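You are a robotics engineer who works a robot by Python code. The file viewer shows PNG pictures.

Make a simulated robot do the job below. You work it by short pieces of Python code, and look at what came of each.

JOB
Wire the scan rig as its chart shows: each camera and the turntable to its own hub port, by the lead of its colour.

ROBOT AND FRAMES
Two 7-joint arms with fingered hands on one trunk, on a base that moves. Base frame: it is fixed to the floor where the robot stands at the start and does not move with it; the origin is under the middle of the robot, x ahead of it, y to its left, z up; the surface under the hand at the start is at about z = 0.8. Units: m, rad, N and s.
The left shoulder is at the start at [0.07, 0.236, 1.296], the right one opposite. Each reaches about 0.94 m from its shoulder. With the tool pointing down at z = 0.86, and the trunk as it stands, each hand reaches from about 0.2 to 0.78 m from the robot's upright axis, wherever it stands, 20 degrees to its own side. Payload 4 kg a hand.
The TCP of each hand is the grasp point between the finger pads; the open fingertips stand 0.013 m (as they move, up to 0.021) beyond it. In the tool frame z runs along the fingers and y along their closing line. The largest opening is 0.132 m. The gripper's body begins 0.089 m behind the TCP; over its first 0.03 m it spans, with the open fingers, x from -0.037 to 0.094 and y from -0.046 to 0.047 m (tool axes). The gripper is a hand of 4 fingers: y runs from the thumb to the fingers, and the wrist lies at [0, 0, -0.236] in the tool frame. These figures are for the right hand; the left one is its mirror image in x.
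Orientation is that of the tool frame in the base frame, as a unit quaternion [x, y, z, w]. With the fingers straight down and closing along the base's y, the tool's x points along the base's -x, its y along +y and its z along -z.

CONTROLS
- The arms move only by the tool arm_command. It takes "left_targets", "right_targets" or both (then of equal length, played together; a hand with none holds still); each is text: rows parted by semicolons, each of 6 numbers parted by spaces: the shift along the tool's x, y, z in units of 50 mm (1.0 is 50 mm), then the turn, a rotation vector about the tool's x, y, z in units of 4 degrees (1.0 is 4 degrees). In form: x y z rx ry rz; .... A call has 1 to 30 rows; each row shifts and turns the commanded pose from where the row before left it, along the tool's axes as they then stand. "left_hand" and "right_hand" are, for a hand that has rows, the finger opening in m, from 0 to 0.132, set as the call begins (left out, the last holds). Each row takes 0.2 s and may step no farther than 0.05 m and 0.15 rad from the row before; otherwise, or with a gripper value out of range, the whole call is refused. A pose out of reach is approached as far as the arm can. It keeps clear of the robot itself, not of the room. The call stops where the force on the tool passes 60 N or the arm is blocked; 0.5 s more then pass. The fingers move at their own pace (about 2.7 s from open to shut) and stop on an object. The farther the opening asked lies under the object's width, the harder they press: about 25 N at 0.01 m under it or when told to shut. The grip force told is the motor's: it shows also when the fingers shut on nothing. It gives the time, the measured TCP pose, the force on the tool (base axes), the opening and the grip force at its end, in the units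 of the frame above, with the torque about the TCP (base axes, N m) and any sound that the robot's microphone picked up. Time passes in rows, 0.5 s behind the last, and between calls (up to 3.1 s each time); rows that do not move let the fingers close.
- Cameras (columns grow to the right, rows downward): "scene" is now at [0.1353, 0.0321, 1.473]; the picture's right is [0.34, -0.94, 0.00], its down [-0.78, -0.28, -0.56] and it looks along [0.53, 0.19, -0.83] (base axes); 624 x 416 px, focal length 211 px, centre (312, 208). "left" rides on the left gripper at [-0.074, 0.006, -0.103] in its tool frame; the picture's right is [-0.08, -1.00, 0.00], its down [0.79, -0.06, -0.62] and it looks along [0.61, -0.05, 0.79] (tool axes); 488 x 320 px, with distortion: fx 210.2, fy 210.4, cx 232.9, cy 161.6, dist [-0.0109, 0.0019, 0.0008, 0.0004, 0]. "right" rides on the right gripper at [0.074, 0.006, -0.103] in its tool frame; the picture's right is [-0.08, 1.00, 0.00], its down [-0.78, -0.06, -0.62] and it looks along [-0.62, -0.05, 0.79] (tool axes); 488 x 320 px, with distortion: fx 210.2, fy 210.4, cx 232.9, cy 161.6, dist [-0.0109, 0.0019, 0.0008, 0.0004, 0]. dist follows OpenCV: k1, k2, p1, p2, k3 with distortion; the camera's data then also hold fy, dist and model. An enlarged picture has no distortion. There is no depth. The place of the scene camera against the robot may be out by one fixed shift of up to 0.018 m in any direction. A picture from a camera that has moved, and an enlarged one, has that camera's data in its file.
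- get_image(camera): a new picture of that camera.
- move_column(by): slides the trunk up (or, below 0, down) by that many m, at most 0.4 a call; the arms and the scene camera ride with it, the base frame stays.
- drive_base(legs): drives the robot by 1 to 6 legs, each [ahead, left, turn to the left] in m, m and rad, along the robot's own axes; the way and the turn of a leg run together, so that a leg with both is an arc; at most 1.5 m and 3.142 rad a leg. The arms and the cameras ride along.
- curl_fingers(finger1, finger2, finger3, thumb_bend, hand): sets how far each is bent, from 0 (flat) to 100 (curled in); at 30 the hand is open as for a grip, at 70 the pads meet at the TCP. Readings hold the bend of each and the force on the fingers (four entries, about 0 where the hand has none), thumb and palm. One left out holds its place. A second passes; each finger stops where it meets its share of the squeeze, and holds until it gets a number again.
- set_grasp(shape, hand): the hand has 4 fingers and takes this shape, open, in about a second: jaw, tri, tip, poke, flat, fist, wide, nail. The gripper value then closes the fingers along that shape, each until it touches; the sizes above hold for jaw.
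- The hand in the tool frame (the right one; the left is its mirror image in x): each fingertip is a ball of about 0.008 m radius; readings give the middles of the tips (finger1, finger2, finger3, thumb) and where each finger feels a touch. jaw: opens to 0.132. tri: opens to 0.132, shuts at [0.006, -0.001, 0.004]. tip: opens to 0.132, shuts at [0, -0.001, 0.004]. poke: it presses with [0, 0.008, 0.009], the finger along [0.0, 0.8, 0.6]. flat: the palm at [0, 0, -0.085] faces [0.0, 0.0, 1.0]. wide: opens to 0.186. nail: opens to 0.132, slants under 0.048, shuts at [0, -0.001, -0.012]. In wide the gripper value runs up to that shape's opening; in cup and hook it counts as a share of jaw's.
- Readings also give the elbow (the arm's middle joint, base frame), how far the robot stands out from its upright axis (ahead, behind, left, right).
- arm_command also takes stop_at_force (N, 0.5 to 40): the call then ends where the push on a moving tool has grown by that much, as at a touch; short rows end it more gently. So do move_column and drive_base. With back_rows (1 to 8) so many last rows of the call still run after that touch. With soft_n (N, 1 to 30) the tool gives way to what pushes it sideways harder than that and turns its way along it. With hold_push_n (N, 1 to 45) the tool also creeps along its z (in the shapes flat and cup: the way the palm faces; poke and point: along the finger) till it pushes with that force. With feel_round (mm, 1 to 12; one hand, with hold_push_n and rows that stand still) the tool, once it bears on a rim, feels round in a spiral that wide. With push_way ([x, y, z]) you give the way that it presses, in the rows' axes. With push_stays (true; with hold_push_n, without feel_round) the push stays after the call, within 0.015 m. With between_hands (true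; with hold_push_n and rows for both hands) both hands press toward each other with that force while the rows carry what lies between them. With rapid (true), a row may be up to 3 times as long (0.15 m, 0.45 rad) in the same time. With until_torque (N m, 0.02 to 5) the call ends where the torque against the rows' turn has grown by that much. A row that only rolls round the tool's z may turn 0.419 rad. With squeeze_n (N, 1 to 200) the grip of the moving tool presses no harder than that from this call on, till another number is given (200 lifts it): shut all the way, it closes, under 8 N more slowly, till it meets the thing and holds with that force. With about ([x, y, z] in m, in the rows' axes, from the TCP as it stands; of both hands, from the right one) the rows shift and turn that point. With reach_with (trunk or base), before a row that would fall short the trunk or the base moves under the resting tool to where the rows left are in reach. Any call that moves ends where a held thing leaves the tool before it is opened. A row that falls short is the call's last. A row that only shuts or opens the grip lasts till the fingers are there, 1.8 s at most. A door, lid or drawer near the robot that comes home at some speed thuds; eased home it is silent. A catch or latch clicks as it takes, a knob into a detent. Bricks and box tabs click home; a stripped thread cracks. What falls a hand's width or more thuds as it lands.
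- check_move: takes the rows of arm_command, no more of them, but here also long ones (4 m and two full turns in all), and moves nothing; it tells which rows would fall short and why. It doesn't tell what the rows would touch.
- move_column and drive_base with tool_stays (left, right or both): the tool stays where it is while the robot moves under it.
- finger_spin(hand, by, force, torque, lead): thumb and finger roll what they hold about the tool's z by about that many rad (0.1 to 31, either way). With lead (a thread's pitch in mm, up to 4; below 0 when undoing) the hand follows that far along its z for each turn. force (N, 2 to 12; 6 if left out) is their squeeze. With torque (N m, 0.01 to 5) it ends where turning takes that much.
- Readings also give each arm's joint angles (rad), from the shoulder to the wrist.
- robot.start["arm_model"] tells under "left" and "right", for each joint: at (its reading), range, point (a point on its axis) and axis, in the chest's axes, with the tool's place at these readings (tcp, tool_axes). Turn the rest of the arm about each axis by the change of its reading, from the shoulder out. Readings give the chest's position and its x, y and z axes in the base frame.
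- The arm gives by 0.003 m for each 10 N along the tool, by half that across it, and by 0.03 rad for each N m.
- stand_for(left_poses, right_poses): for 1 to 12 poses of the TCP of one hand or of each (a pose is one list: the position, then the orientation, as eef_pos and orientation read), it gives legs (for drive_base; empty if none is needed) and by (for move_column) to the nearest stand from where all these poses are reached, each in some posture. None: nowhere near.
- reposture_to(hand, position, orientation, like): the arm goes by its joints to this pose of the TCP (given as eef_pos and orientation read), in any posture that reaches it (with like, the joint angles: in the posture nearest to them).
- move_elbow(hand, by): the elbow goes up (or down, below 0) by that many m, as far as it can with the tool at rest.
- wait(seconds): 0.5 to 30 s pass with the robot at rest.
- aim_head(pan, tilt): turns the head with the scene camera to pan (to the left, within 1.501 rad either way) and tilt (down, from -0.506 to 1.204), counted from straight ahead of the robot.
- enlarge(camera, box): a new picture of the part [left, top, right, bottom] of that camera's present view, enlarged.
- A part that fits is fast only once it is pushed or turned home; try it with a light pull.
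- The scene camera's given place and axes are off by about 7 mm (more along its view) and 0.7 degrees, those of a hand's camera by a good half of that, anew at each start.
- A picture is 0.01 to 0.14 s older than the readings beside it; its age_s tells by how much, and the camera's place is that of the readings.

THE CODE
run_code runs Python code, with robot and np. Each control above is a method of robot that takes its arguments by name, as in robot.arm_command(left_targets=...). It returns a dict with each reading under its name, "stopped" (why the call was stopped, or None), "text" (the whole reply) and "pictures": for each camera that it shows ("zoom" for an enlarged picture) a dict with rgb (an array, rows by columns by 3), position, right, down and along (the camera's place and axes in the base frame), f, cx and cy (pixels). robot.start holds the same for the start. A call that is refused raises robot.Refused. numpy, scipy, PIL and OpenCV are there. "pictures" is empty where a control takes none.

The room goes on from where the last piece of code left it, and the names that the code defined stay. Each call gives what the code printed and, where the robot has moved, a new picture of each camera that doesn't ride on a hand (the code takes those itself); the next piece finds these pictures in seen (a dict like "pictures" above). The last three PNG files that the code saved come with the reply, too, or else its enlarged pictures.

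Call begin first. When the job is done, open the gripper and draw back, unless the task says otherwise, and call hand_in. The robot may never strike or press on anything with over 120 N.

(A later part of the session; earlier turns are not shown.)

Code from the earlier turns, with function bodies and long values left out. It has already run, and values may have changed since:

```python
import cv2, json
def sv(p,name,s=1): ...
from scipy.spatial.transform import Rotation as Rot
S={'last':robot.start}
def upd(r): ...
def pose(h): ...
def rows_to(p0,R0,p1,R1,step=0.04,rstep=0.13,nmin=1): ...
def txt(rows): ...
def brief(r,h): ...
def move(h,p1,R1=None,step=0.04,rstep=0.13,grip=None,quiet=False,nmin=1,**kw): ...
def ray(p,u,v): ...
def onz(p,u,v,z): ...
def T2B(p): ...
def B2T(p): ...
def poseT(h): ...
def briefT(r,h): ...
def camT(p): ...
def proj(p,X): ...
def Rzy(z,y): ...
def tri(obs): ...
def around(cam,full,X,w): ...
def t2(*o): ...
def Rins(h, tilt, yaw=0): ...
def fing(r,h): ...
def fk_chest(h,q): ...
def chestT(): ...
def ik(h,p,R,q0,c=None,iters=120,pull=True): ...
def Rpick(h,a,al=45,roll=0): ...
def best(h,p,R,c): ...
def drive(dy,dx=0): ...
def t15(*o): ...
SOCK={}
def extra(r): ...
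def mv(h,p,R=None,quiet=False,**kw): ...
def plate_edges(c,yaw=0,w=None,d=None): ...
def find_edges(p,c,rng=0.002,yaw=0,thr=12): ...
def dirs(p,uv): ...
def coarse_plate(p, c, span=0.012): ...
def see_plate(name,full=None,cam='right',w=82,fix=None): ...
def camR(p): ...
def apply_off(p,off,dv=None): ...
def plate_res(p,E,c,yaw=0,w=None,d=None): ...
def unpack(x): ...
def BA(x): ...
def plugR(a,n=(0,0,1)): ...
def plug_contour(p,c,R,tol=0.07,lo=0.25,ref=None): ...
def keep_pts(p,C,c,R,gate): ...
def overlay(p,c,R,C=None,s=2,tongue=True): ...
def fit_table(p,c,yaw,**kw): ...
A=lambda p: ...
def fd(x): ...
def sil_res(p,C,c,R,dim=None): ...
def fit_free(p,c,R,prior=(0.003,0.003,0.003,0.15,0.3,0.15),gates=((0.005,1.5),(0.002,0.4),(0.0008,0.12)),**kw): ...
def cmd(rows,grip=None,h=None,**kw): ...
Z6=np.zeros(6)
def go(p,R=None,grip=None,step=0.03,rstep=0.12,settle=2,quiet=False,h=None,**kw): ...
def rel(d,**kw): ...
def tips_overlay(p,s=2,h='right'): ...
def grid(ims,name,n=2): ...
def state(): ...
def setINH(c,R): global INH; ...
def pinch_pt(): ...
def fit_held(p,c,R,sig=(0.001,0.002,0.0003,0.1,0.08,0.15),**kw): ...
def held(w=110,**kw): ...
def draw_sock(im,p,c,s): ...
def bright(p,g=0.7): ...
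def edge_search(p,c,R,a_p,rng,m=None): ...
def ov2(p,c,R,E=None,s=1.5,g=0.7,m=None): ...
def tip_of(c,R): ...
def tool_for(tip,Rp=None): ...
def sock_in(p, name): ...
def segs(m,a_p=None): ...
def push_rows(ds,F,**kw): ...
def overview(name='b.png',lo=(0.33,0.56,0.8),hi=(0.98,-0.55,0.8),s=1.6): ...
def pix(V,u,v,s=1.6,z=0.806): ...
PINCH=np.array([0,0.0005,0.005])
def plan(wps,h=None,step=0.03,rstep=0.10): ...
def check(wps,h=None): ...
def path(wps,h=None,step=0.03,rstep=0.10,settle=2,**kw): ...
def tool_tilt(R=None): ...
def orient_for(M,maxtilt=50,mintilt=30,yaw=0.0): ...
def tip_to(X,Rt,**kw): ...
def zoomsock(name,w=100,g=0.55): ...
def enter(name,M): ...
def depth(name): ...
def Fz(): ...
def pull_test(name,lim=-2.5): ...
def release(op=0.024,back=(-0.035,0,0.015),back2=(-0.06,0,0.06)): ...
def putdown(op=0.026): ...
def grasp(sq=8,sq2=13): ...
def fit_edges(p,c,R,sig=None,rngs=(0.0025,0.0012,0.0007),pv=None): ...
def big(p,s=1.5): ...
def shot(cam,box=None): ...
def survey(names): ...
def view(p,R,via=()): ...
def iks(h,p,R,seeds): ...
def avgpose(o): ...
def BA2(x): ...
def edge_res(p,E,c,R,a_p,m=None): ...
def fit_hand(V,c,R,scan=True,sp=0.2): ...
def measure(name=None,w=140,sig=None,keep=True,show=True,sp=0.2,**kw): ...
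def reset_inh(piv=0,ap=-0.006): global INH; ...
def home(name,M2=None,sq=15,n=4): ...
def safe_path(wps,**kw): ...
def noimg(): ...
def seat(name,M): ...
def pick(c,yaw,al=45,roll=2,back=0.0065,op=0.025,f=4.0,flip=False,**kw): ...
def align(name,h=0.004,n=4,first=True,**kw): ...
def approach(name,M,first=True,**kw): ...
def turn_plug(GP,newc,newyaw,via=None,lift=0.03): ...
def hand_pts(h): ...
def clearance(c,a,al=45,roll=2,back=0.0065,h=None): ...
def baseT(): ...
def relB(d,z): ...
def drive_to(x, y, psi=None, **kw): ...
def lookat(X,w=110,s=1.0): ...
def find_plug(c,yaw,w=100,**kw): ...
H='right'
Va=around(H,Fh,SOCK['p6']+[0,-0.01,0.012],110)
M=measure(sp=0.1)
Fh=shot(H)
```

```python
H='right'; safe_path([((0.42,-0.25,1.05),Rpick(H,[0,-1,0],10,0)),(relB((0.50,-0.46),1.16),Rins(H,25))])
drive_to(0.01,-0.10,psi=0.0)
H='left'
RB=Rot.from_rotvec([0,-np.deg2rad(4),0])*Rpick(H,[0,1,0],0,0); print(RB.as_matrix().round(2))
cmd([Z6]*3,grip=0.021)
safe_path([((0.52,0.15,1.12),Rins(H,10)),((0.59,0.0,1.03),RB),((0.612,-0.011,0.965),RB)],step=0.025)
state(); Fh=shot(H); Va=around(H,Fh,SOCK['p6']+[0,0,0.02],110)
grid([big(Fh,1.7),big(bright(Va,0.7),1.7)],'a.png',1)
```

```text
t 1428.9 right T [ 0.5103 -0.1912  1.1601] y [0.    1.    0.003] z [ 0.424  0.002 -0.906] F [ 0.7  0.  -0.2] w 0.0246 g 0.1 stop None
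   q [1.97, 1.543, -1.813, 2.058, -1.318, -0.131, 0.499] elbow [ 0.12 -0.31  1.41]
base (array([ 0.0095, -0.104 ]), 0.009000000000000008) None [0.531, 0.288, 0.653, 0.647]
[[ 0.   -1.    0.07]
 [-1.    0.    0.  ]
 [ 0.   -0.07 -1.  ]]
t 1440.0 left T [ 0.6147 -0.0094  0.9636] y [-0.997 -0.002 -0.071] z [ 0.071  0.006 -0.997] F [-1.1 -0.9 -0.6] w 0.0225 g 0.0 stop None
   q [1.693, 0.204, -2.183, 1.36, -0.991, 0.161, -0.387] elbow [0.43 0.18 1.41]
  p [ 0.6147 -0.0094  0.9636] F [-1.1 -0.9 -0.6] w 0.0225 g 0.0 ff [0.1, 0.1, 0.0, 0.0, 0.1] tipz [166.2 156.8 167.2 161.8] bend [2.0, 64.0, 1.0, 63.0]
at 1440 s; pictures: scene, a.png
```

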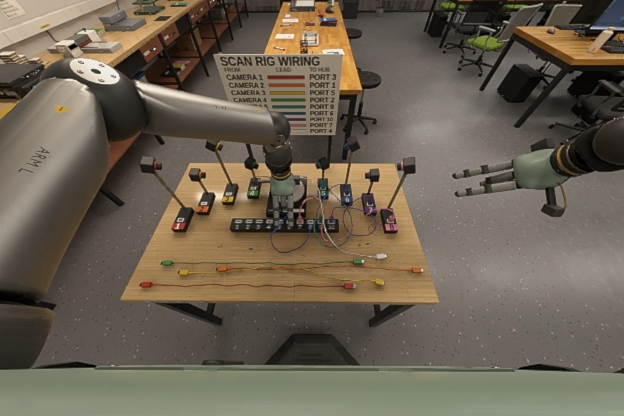

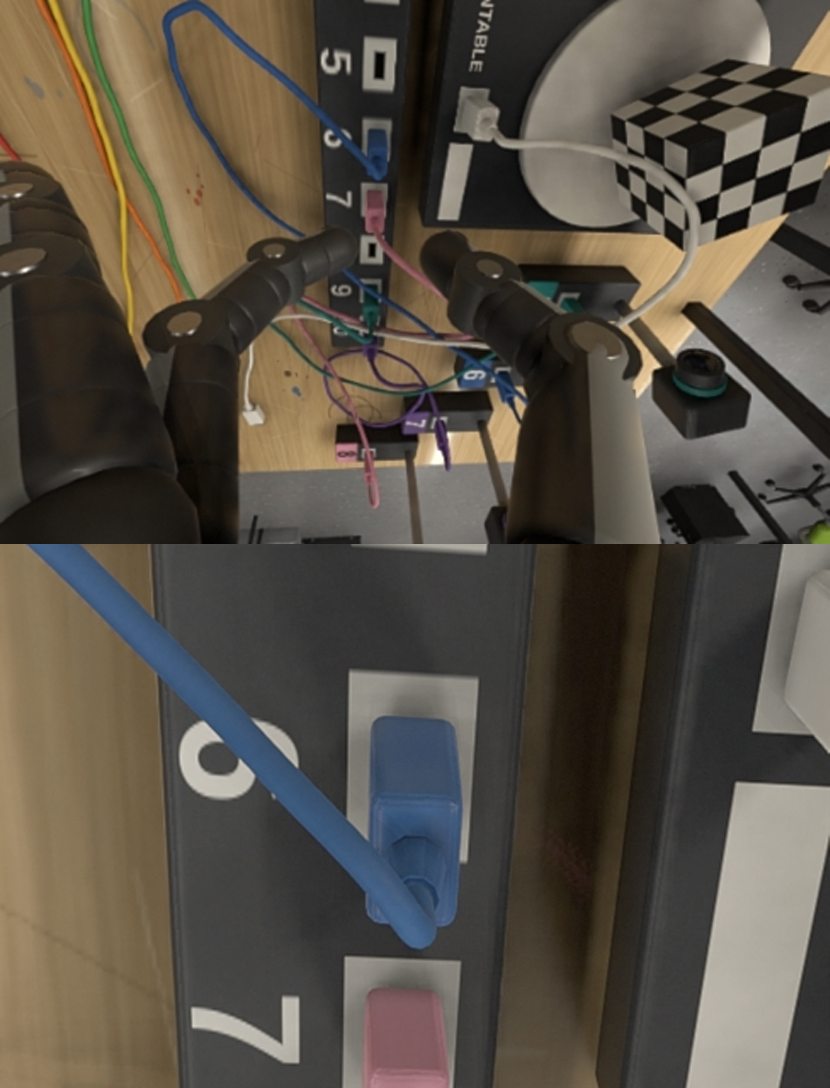

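```python
P=np.array([onz(Va,u/1.7,(v-544)/1.7,0.862) for u,v in ((370,795),(462,797),(458,925),(368,922))]); print(P,P.mean(0))
Q=np.array([onz(Va,u/1.7,(v-544)/1.7,0.8302) for u,v in ((349,670),(478,677))]); print(Q,Q.mean(0),SOCK['p6'])
tgt=np.array([P.mean(0)[0],-0.0125,0.851])
go(tgt-RB.apply(PINCH)+[0,0,0.045],RB,step=0.012,stop_at_force=3,quiet=True); state(); F1=shot(H)
go(tgt-RB.apply(PINCH)+[0,0,0.018],RB,step=0.005,stop_at_force=3,quiet=True); state(); F2=shot(H)
grid([big(F1,1.7),big(F2,1.7)],'a.png',1)
```

```text
[[ 0.6072 -0.0045  0.862 ]
 [ 0.6188 -0.0041  0.862 ]
 [ 0.6194 -0.021   0.862 ]
 [ 0.6074 -0.0211  0.862 ]] [ 0.6132 -0.0127  0.862 ]
[[0.6043 0.0023 0.8302]
 [0.6223 0.0024 0.8302]] [0.6133 0.0024 0.8302] [ 0.6134 -0.0113  0.8302]
  p [ 0.6114 -0.0126  0.9026] F [-1.   0.1  0.1] w 0.0225 g 0.0 ff [0.1, 0.0, 0.0, 0.1, 0.0] tipz [105.   95.8 106.3 100.9] bend [2.0, 64.0, 1.0, 63.0]
  p [ 0.6156 -0.0133  0.8723] F [ 0.2 -0.3  0.4] w 0.0225 g 0.1 ff [0.0, 0.0, 0.0, 0.0, 0.1] tipz [75.2 65.6 76.4 70.5] bend [2.0, 64.0, 1.0, 63.0]
at 1445 s; pictures: scene, a.png
```

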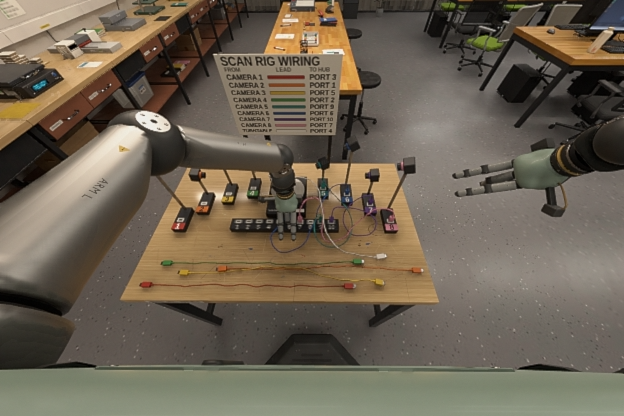

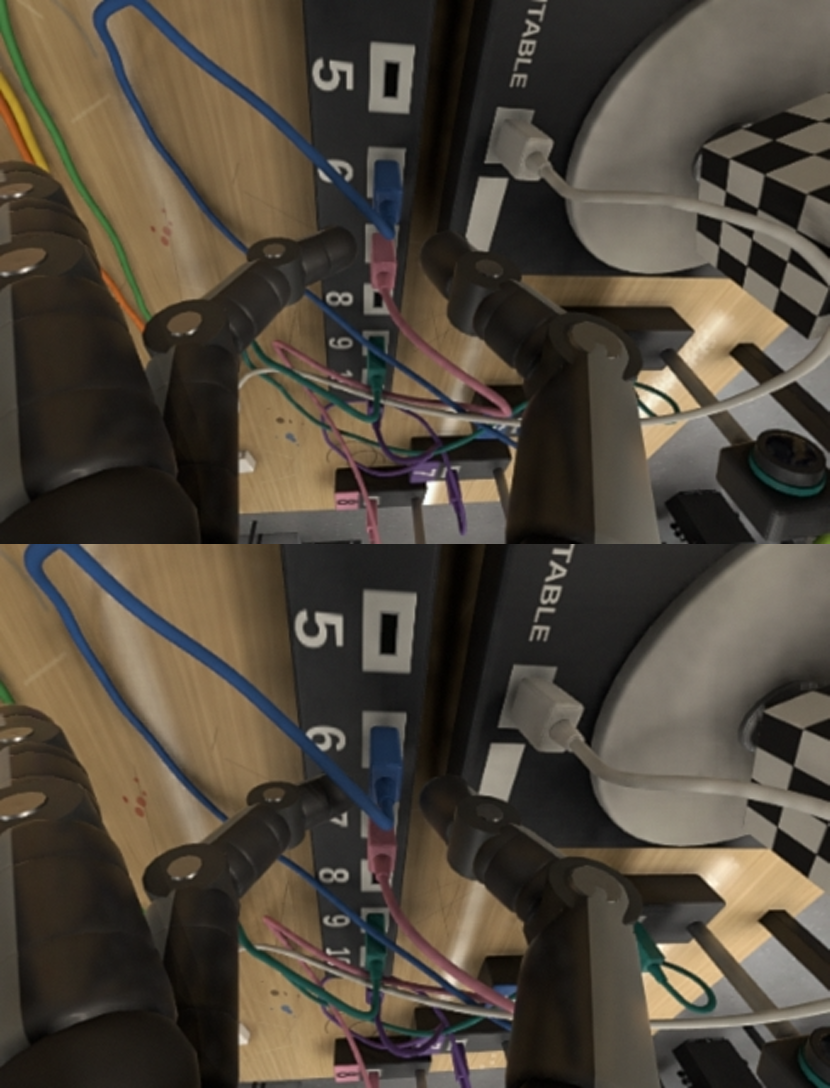

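```python
go(tgt-RB.apply(PINCH)+[0,0,0.008],RB,step=0.004,settle=3,stop_at_force=3,quiet=True)
go(tgt-RB.apply(PINCH),RB,step=0.003,settle=3,stop_at_force=3,quiet=True); state(); print(pinch_pt())
F1=shot(H); V1=around(H,F1,SOCK['p6']+[0,0,0.015],130)
if not S['last']['stopped'] and abs(pinch_pt()[0]-0.6133)<0.002:
    cmd([Z6]*6,grip=0.0,squeeze_n=12); state()
F2=shot(H); V2=around(H,F2,SOCK['p6']+[0,0,0.015],130)
grid([big(V1,1.7),big(V2,1.7)],'a.png',1)
```

```text
  p [ 0.6131 -0.0127  0.8558] F [-0.4 -0.7  0.4] w 0.0225 g 0.0 ff [0.0, 0.0, 0.0, 0.0, 0.1] tipz [57.6 48.9 59.1 54.2] bend [2.0, 64.0, 1.0, 63.0]
[ 0.613  -0.0127  0.8508]
  p [ 0.6131 -0.0126  0.8555] F [ 0.1  0.5 -0.4] w 0.0091 g 12.2 ff [0.1, 10.2, 0.1, 0.0, 9.8] tipz [46.8 49.7 45.7 52.7] bend [21.0, 69.0, 23.0, 67.0]
    touch [None, [-0.0001, -0.005, 0.0006], None, [0.0009, 0.0068, -0.0009]]
at 1450 s; pictures: scene, a.png
```

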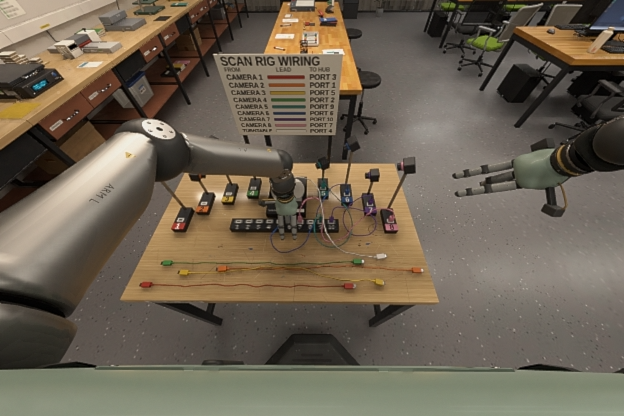

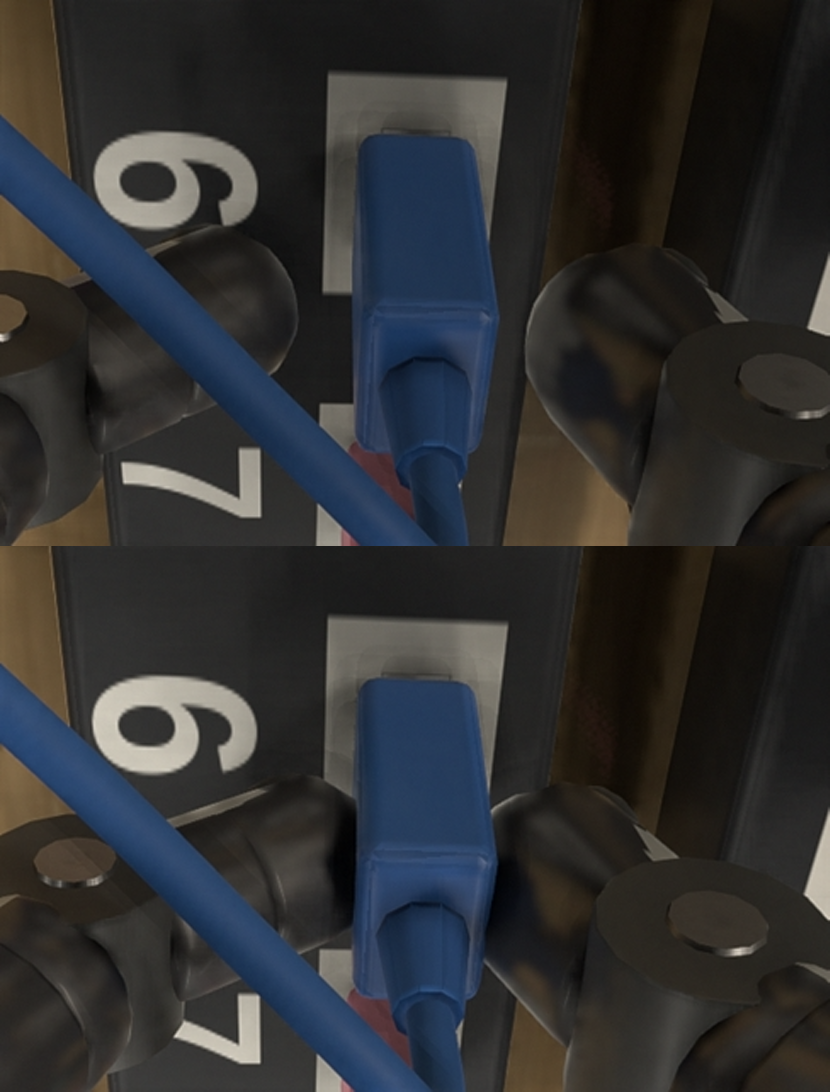

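```python
def zb(name,w=130): 
    F=shot(H); return big(bright(around(H,F,SOCK[name]+[0,0,0.015],w),0.7),1.3)
r=push_rows([[0,0.0005,0]]*3+[[0,0,0]]*6,8,squeeze_n=15); state()
r=push_rows([[0,0,0]]*12,15,squeeze_n=15); state(); i0=zb('p6')
log=[]
for k in range(14):
    d=0.0015 if Fz()>5 else 0.0007
    rel([0,0,d],step=0.002,settle=1,quiet=True); log.append((round(float(Fz()),1),round(float(poseT(H)[0][2]),4)))
    if Fz()<-2.5: break
print(log); i1=zb('p6'); grid([i0,i1],'a.png',2)
```

```text
p [ 0.6115 -0.0139  0.8543] F [-1.6 -0.3  8.1] w 0.0093 g 14.9 ff [0.0, 16.5, 0.0, 0.0, 15.1] tipz [43.7 48.5 42.9 52.4] bend [26.0, 69.0, 26.0, 67.0]
    touch [None, [-0.0006, -0.0045, 0.0002], None, [-0.0002, 0.0079, -0.0002]]
  p [ 0.6138 -0.0121  0.8532] F [-3.1  1.3 15.3] w 0.0101 g 14.9 ff [0.0, 18.7, 0.0, 0.1, 16.2] tipz [42.4 48.  41.6 51.3] bend [26.0, 69.0, 26.0, 67.0]
    touch [None, [0.0006, -0.0046, 0.0005], None, [0.0005, 0.0076, -0.0006]]
[(11.3, 0.8535), (10.2, 0.8536), (7.8, 0.8537), (4.5, 0.8534), (2.9, 0.8537), (1.5, 0.8538), (-0.1, 0.8537), (-0.2, 0.8537), (0.2, 0.8537), (-0.6, 0.8553), (-1.2, 0.8558), (-1.1, 0.8563), (-1.3, 0.8568), (-2.0, 0.8578)]
at 1464 s; pictures: scene, a.png
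```

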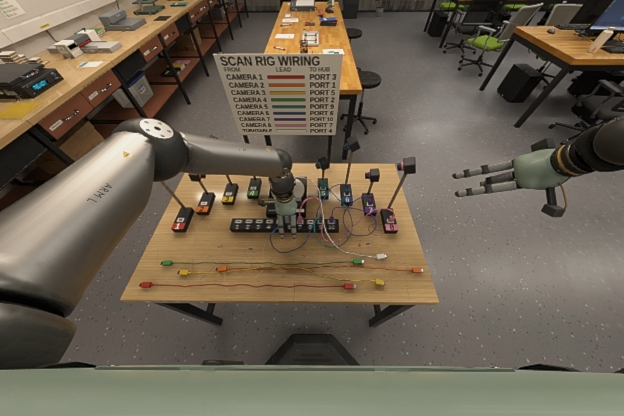

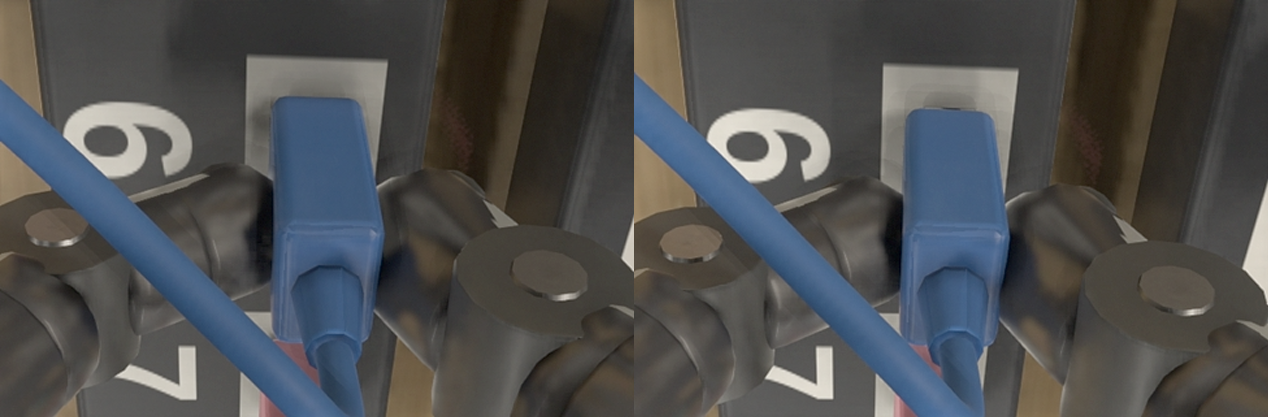

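```python
r=push_rows([[0,0,0]]*8,4,squeeze_n=15); state(); ims=[zb('p6')]
p=pinch_pt(); e=np.array([0.6128-p[0],-0.0103-p[1],0]); print(p,e)
r=push_rows([e/4]*4+[[0,0,0]]*4,6,squeeze_n=15); state(); ims.append(zb('p6'))
for F in (14,18):
    r=push_rows([[0,0,0]]*12,F,squeeze_n=17); state(); ims.append(zb('p6'))
    if 'snap' in r['text']: break
grid(ims,'a.png',2)
```

```text
p [ 0.6139 -0.013   0.8579] F [-2.5 -0.8  4.3] w 0.0084 g 15.2 ff [0.0, 15.7, 0.1, 0.1, 13.2] tipz [47.4 50.6 46.6 55.9] bend [26.0, 68.0, 26.0, 67.0]
    touch [None, [0.0003, -0.005, -0.001], None, [0.0004, 0.0076, 0.0]]
[ 0.6137 -0.0131  0.8529] [-0.0009  0.0028  0.    ]
  p [ 0.6141 -0.0092  0.8559] F [-2.2 -1.2  6.5] w 0.0086 g 15.0 ff [0.1, 16.4, 0.0, 0.0, 14.0] tipz [45.1 48.6 44.5 54. ] bend [26.0, 68.0, 26.0, 67.0]
    touch [None, [-0.0005, -0.0053, -0.0009], None, [0.0006, 0.0074, -0.0009]]
  p [ 0.6142 -0.0104  0.8524] F [-2.1 -1.2 13. ] w 0.0106 g 16.9 ff [0.0, 20.0, 0.1, 0.0, 18.0] tipz [41.4 47.4 40.8 50.7] bend [26.0, 69.0, 26.0, 67.0]
    touch [None, [-0.0005, -0.0048, 0.0012], None, [-0.0002, 0.0064, -0.0005]]
  p [ 0.615 -0.011  0.852] F [-2.8 -1.4 17.1] w 0.0121 g 17.1 ff [0.1, 21.6, 0.1, 0.0, 18.7] tipz [41.  47.  40.4 50. ] bend [26.0, 69.0, 26.0, 67.0]
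    touch [None, [0.0006, -0.0046, 0.0003], None, [-0.0002, 0.0064, -0.0016]]
at 1472 s; pictures: scene, a.png
```

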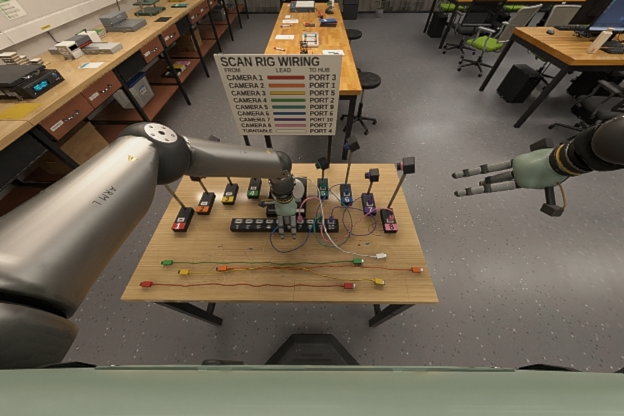

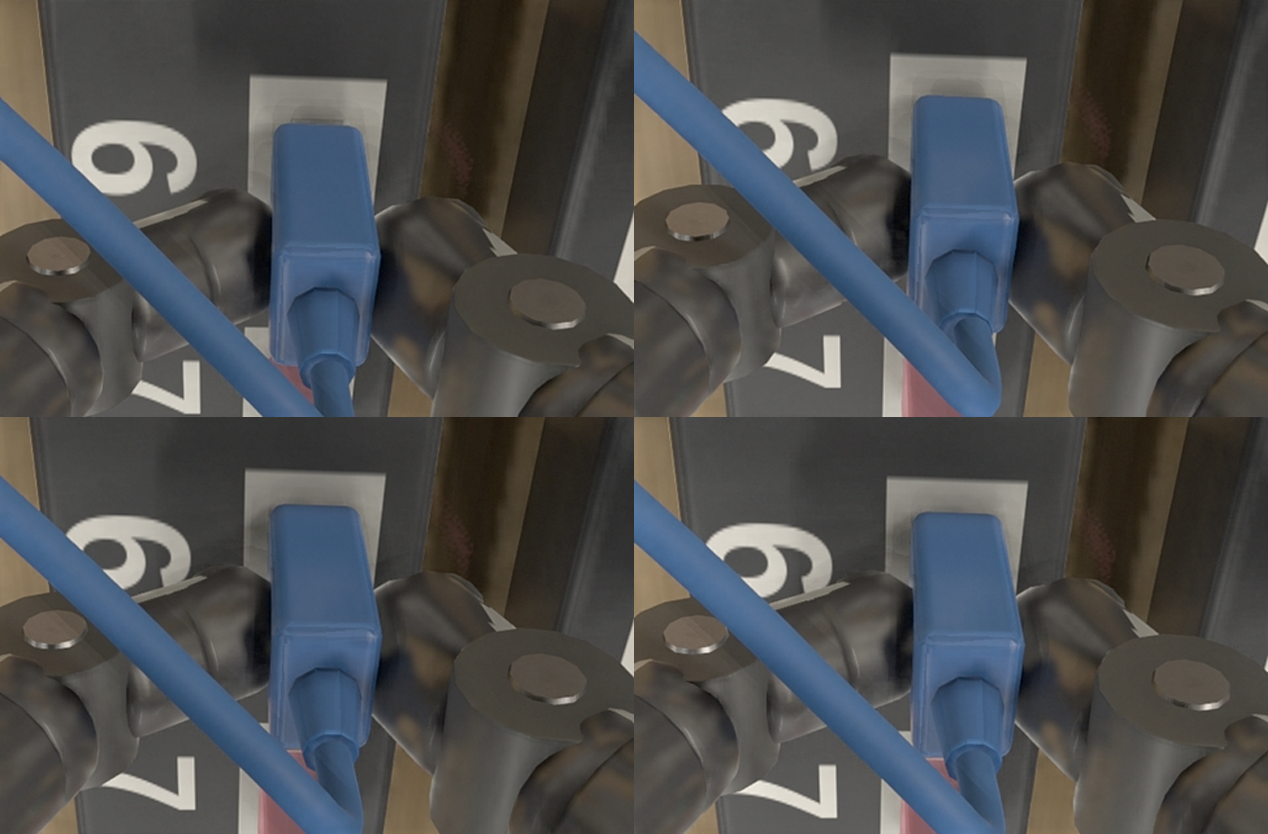

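```python
log=[]; ims=[]
for k in range(22):
    d=0.0015 if Fz()>5 else 0.0007
    rel([0,0,d],step=0.002,settle=2,quiet=True); f=B2T(S['last'].get(H+'_mean force',S['last'][H+'_wrist_force']))
    log.append((f.round(1).tolist(),round(float(poseT(H)[0][2]),4)))
    if f[2]<1.0: ims.append(cv2.resize(zb('p6'),None,fx=0.75,fy=0.75))
    if f[2]<-4.0 or len(ims)>=9: break
for l in log: print(l)
grid(ims,'a.png',3); state()
```

```text
([-4.0, -1.7, 15.1], 0.8521)
([-2.2, -2.3, 13.1], 0.8522)
([-1.4, -2.7, 10.4], 0.8524)
([-2.5, -2.6, 6.9], 0.8518)
([-0.3, -2.2, 4.4], 0.852)
([-0.9, -3.3, 2.7], 0.8522)
([-0.8, -2.5, 2.1], 0.8522)
([-0.8, -3.0, 0.1], 0.8527)
([-0.8, -3.0, -0.1], 0.853)
([-0.2, -2.7, -0.0], 0.8531)
([-0.7, -2.6, -0.6], 0.8532)
([-0.0, -3.5, -0.2], 0.854)
([0.1, -2.8, 0.4], 0.854)
([-1.2, -3.5, -0.1], 0.8542)
([0.1, -3.2, 0.4], 0.8548)
([0.0, -3.0, -0.2], 0.8548)
  p [ 0.614  -0.0094  0.8548] F [-0.5 -2.7 -0.7] w 0.0097 g 17.3 ff [0.0, 14.5, 0.0, 0.0, 13.9] tipz [44.4 49.8 43.7 52.2] bend [26.0, 69.0, 26.0, 67.0]
    touch [None, [0.0007, -0.0039, 0.0009], None, [-0.0006, 0.0073, -0.0009]]
at 1484 s; pictures: scene, a.png
```

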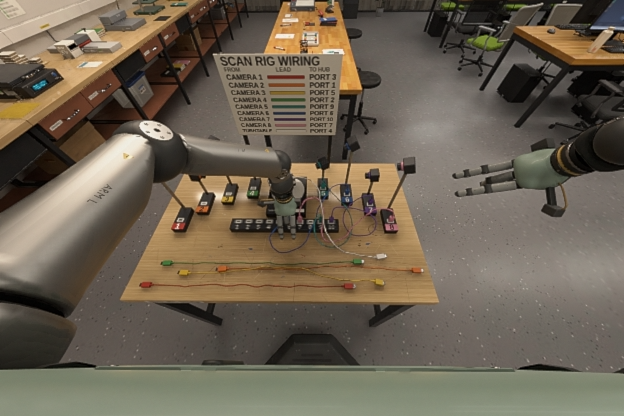

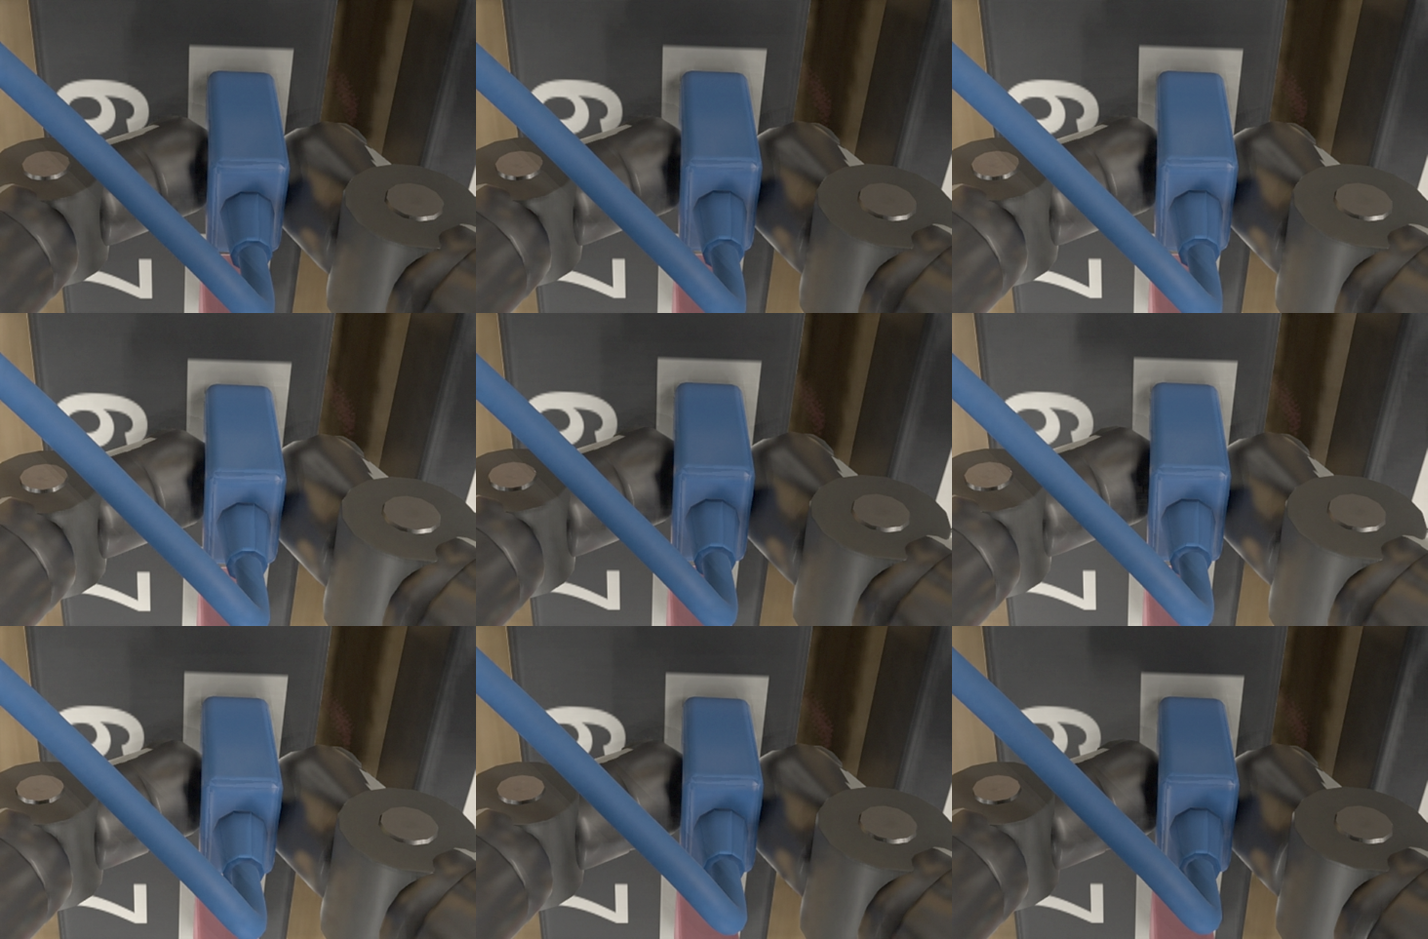

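```python
log=[]; ims=[]
for k in range(9):
    rel([0,-0.0002,0.0009],step=0.002,settle=2,quiet=True); f=B2T(S['last'].get(H+'_mean force',S['last'][H+'_wrist_force']))
    log.append((f.round(1).tolist(),round(float(poseT(H)[0][2]),4)))
    ims.append(cv2.resize(zb('p6'),None,fx=0.75,fy=0.75))
    if f[2]<-4.0: break
for l in log: print(l)
grid(ims,'a.png',3); state()
```

```text
!! heard: pop
([-0.6, -2.8, -1.4], 0.8551)
([-0.8, -2.0, -2.3], 0.8568)
([-0.2, -1.1, -2.2], 0.8583)
([-0.4, -1.4, -2.1], 0.858)
([-1.4, 0.4, 0.2], 0.8636)
([-0.4, -0.3, 0.2], 0.8608)
([-0.1, -0.1, 0.5], 0.861)
([-0.5, 0.1, -0.8], 0.8628)
([-0.4, 0.1, 0.0], 0.8628)
  p [ 0.6126 -0.0099  0.8628] F [0.1 0.6 0.2] w 0.0091 g 16.9 ff [0.1, 15.5, 0.1, 0.1, 15.0] tipz [52.4 57.4 51.6 60.2] bend [26.0, 69.0, 26.0, 67.0]
    touch [None, [0.0005, -0.0055, 0.0011], None, [0.0003, 0.0077, 0.0004]]
at 1491 s; pictures: scene, a.png
```

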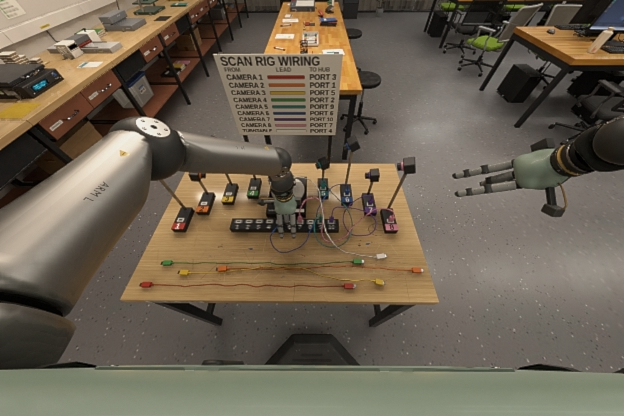

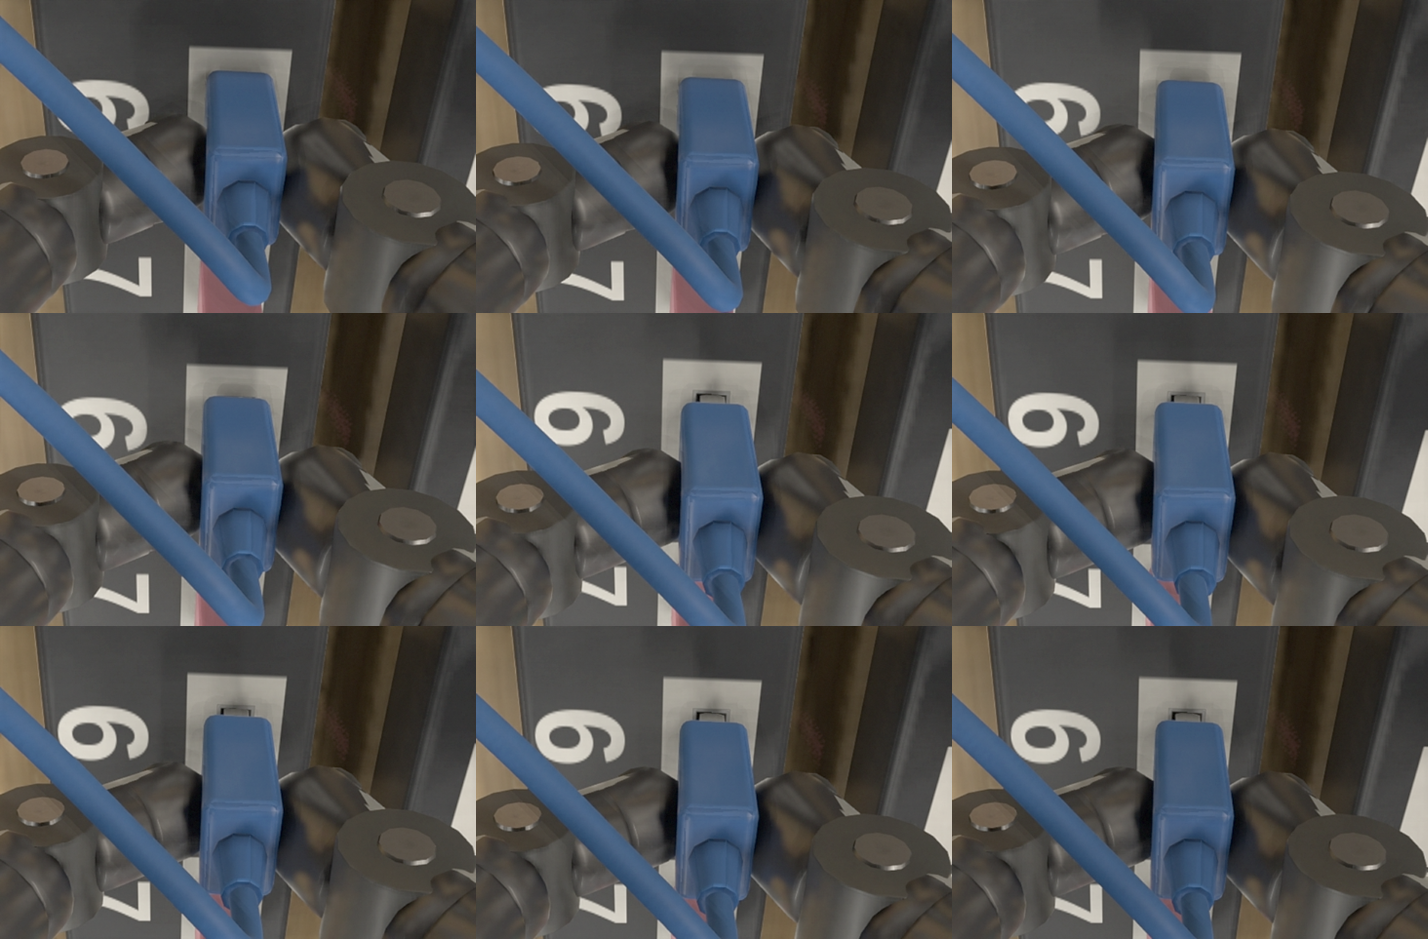

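```python
rel([0.0003,-0.0012,0],step=0.002,settle=2,quiet=True)
ims=[]
for F in (5,12,15):
    r=push_rows([[0,0,0]]*12,F,squeeze_n=15); state(); ims.append(zb('p6'))
grid(ims,'a.png',2)
```

```text
p [ 0.6134 -0.0119  0.8593] F [-1.8  0.7  4.8] w 0.0092 g 14.5 ff [0.0, 15.7, 0.0, 0.1, 14.5] tipz [48.9 52.4 48.1 56.7] bend [26.0, 68.0, 26.0, 67.0]
    touch [None, [0.0002, -0.0049, 0.0001], None, [-0.0005, 0.0076, -0.0009]]
  !! heard: snap
  p [ 0.6133 -0.0113  0.8525] F [-0.7  0.3  9.4] w 0.0094 g 15.6 ff [0.0, 17.3, 0.1, 0.0, 16.0] tipz [42.  45.5 41.1 50.4] bend [26.0, 68.0, 26.0, 67.0]
    touch [None, [-0.0002, -0.0054, -0.001], None, [0.0, 0.006, -0.0002]]
  p [ 0.6138 -0.0109  0.8524] F [-1.5  1.6 15. ] w 0.0096 g 15.0 ff [0.0, 19.0, 0.0, 0.1, 17.4] tipz [41.8 47.3 41.  50.8] bend [26.0, 69.0, 26.0, 67.0]
    touch [None, [0.0006, -0.0051, 0.0015], None, [0.0, 0.0062, -0.0001]]
at 1499 s; pictures: scene, a.png
```

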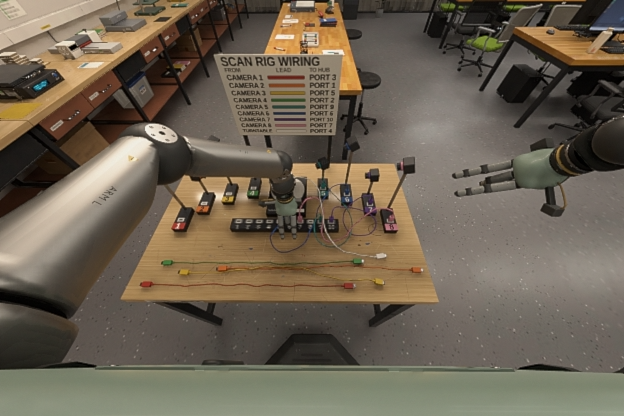

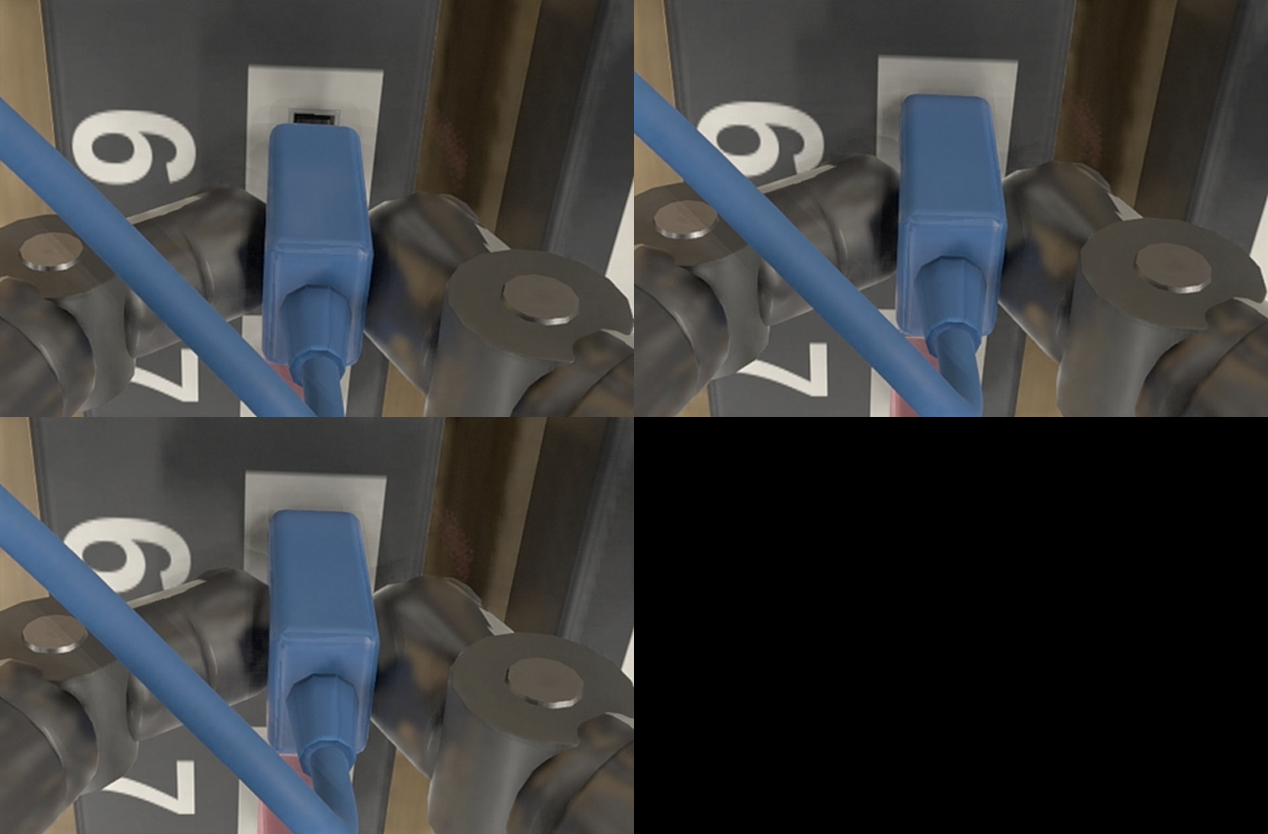

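```python
def unload(lim=4.5):
    for k in range(8):
        if Fz()<lim: break
        rel([0,0,0.0015],step=0.002,settle=1,quiet=True)
unload(); cmd([Z6]*5,grip=0.021); state(); i0=zb('p6')
rel([0,-0.003,0.05],step=0.006,quiet=True,stop_at_force=3); state()
go((0.53,0.0,0.93),Rpick(H,[0,1,0],0,0),step=0.015,quiet=True)
Fh=shot(H); V1=lookat((0.55,0.0,0.83),90)
grid([i0,big(Fh,1.3),V1['rgb']],'a.png',2)
```

```text
p [ 0.6135 -0.0111  0.8509] F [1.3 0.2 0.3] w 0.0215 g 0.0 ff [0.0, 0.0, 0.0, 0.0, 0.0] tipz [51.8 44.5 54.9 49.2] bend [3.0, 64.0, 1.0, 63.0]
  p [ 0.6137 -0.0143  0.9004] F [ 0.4 -0.6  0. ] w 0.0215 g 0.0 ff [0.0, 0.0, 0.0, 0.0, 0.0] tipz [100.9  93.9 104.   98.8] bend [3.0, 64.0, 1.0, 63.0]
at 1508 s; pictures: scene, a.png
```

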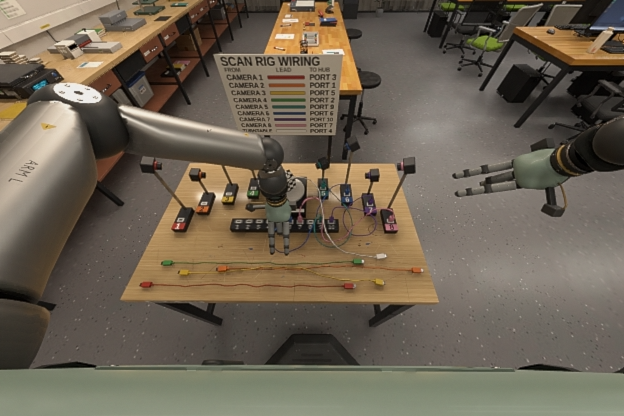

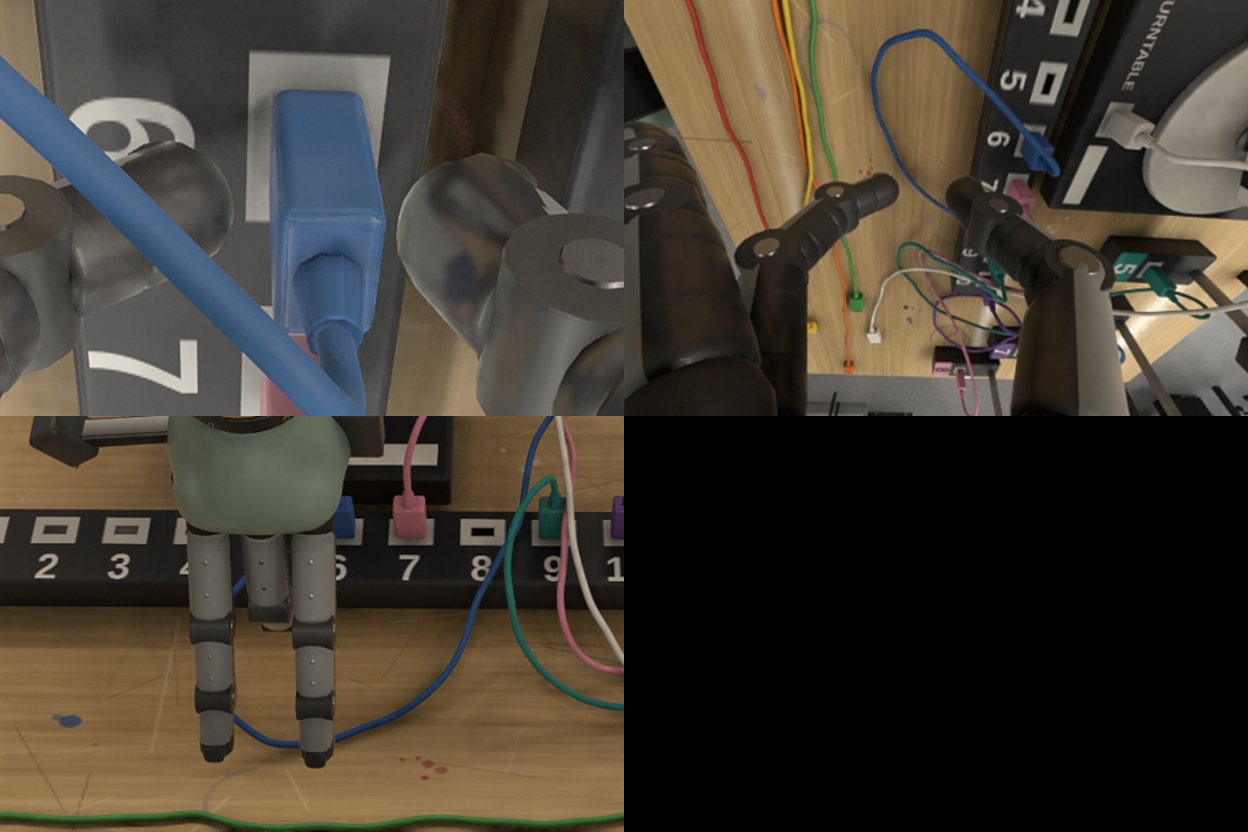

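```python
RV=Rpick(H,[0,1,0],0,2)
go((0.528,0.085,0.90),RV,step=0.02,grip=0.008,quiet=True)
go((0.528,0.085,0.824),RV,step=0.008,stop_at_force=3,quiet=True); state()
ims=[]
for y in (0.02,-0.03,-0.07):
    go((0.528,y,0.824),RV,step=0.005,stop_at_force=2.5,quiet=True); state(); ims.append(big(shot(H),1.3))
    if S['last']['stopped']: break
ims.append(lookat((0.55,-0.04,0.83),90)['rgb'])
grid(ims,'a.png',2)
```

```text
p [0.5293 0.0829 0.8258] F [ 0.2 -1.4  0.4] w 0.0086 g 0.1 ff [0.1, 0.1, 0.0, 0.0, 0.0] tipz [42.5 20.5 41.1 21.5] bend [1.0, 68.0, 1.0, 67.0]
  p [0.5242 0.0225 0.8242] F [-1.3 -0.5 -0.3] w 0.0086 g 0.0 ff [0.1, 0.0, 0.0, 0.0, 0.0] tipz [40.9 18.9 39.5 19.9] bend [1.0, 68.0, 1.0, 67.0]
  p [ 0.5303 -0.0317  0.8242] F [-0.7  0.3 -0.1] w 0.0077 g 0.0 ff [0.0, 0.1, 0.1, 0.0, 0.0] tipz [40.9 18.9 39.5 19.7] bend [1.0, 68.0, 1.0, 68.0]
  p [ 0.5266 -0.0689  0.8253] F [-0.2 -0.4  0.2] w 0.0083 g 0.1 ff [0.1, 0.0, 0.1, 0.1, 0.0] tipz [41.4 19.9 40.  20.7] bend [1.0, 68.0, 1.0, 67.0]
at 1521 s; pictures: scene, a.png
```

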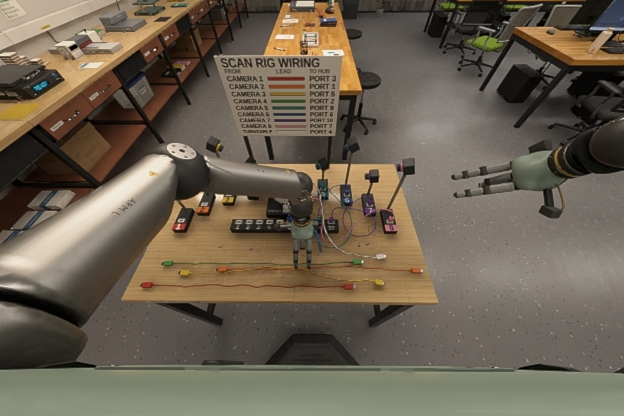

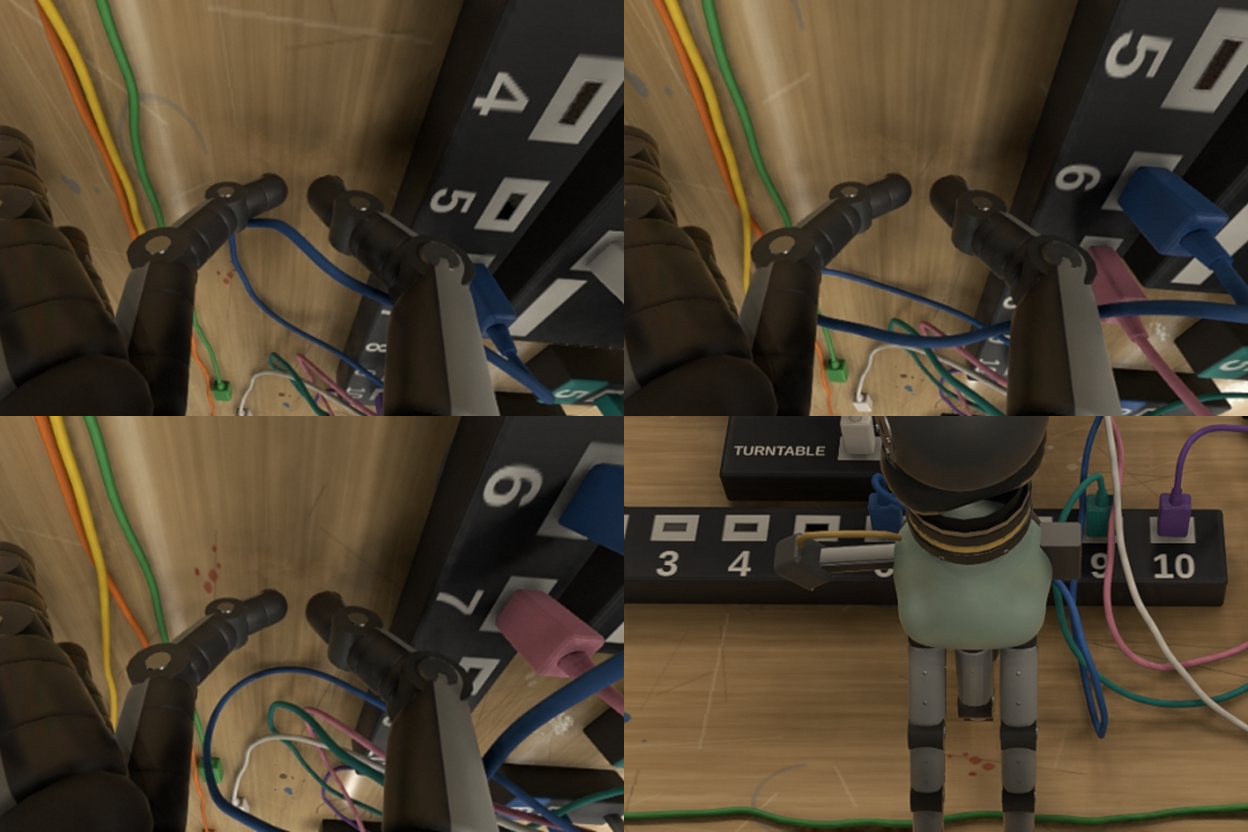

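```python
go((0.528,-0.085,0.824),RV,step=0.005,stop_at_force=2.5,quiet=True); r=upd(robot.wait(seconds=1))
go((0.528,0.06,0.83),RV,step=0.008,quiet=True)
go((0.52,0.14,0.95),RV,step=0.02,quiet=True)
V1=lookat((0.57,-0.05,0.83),90); Fh=shot(H)
grid([big(V1,1.3),big(Fh,1.66)],'a.png',1)
```

```text
at 1530 s; pictures: scene, a.png
```

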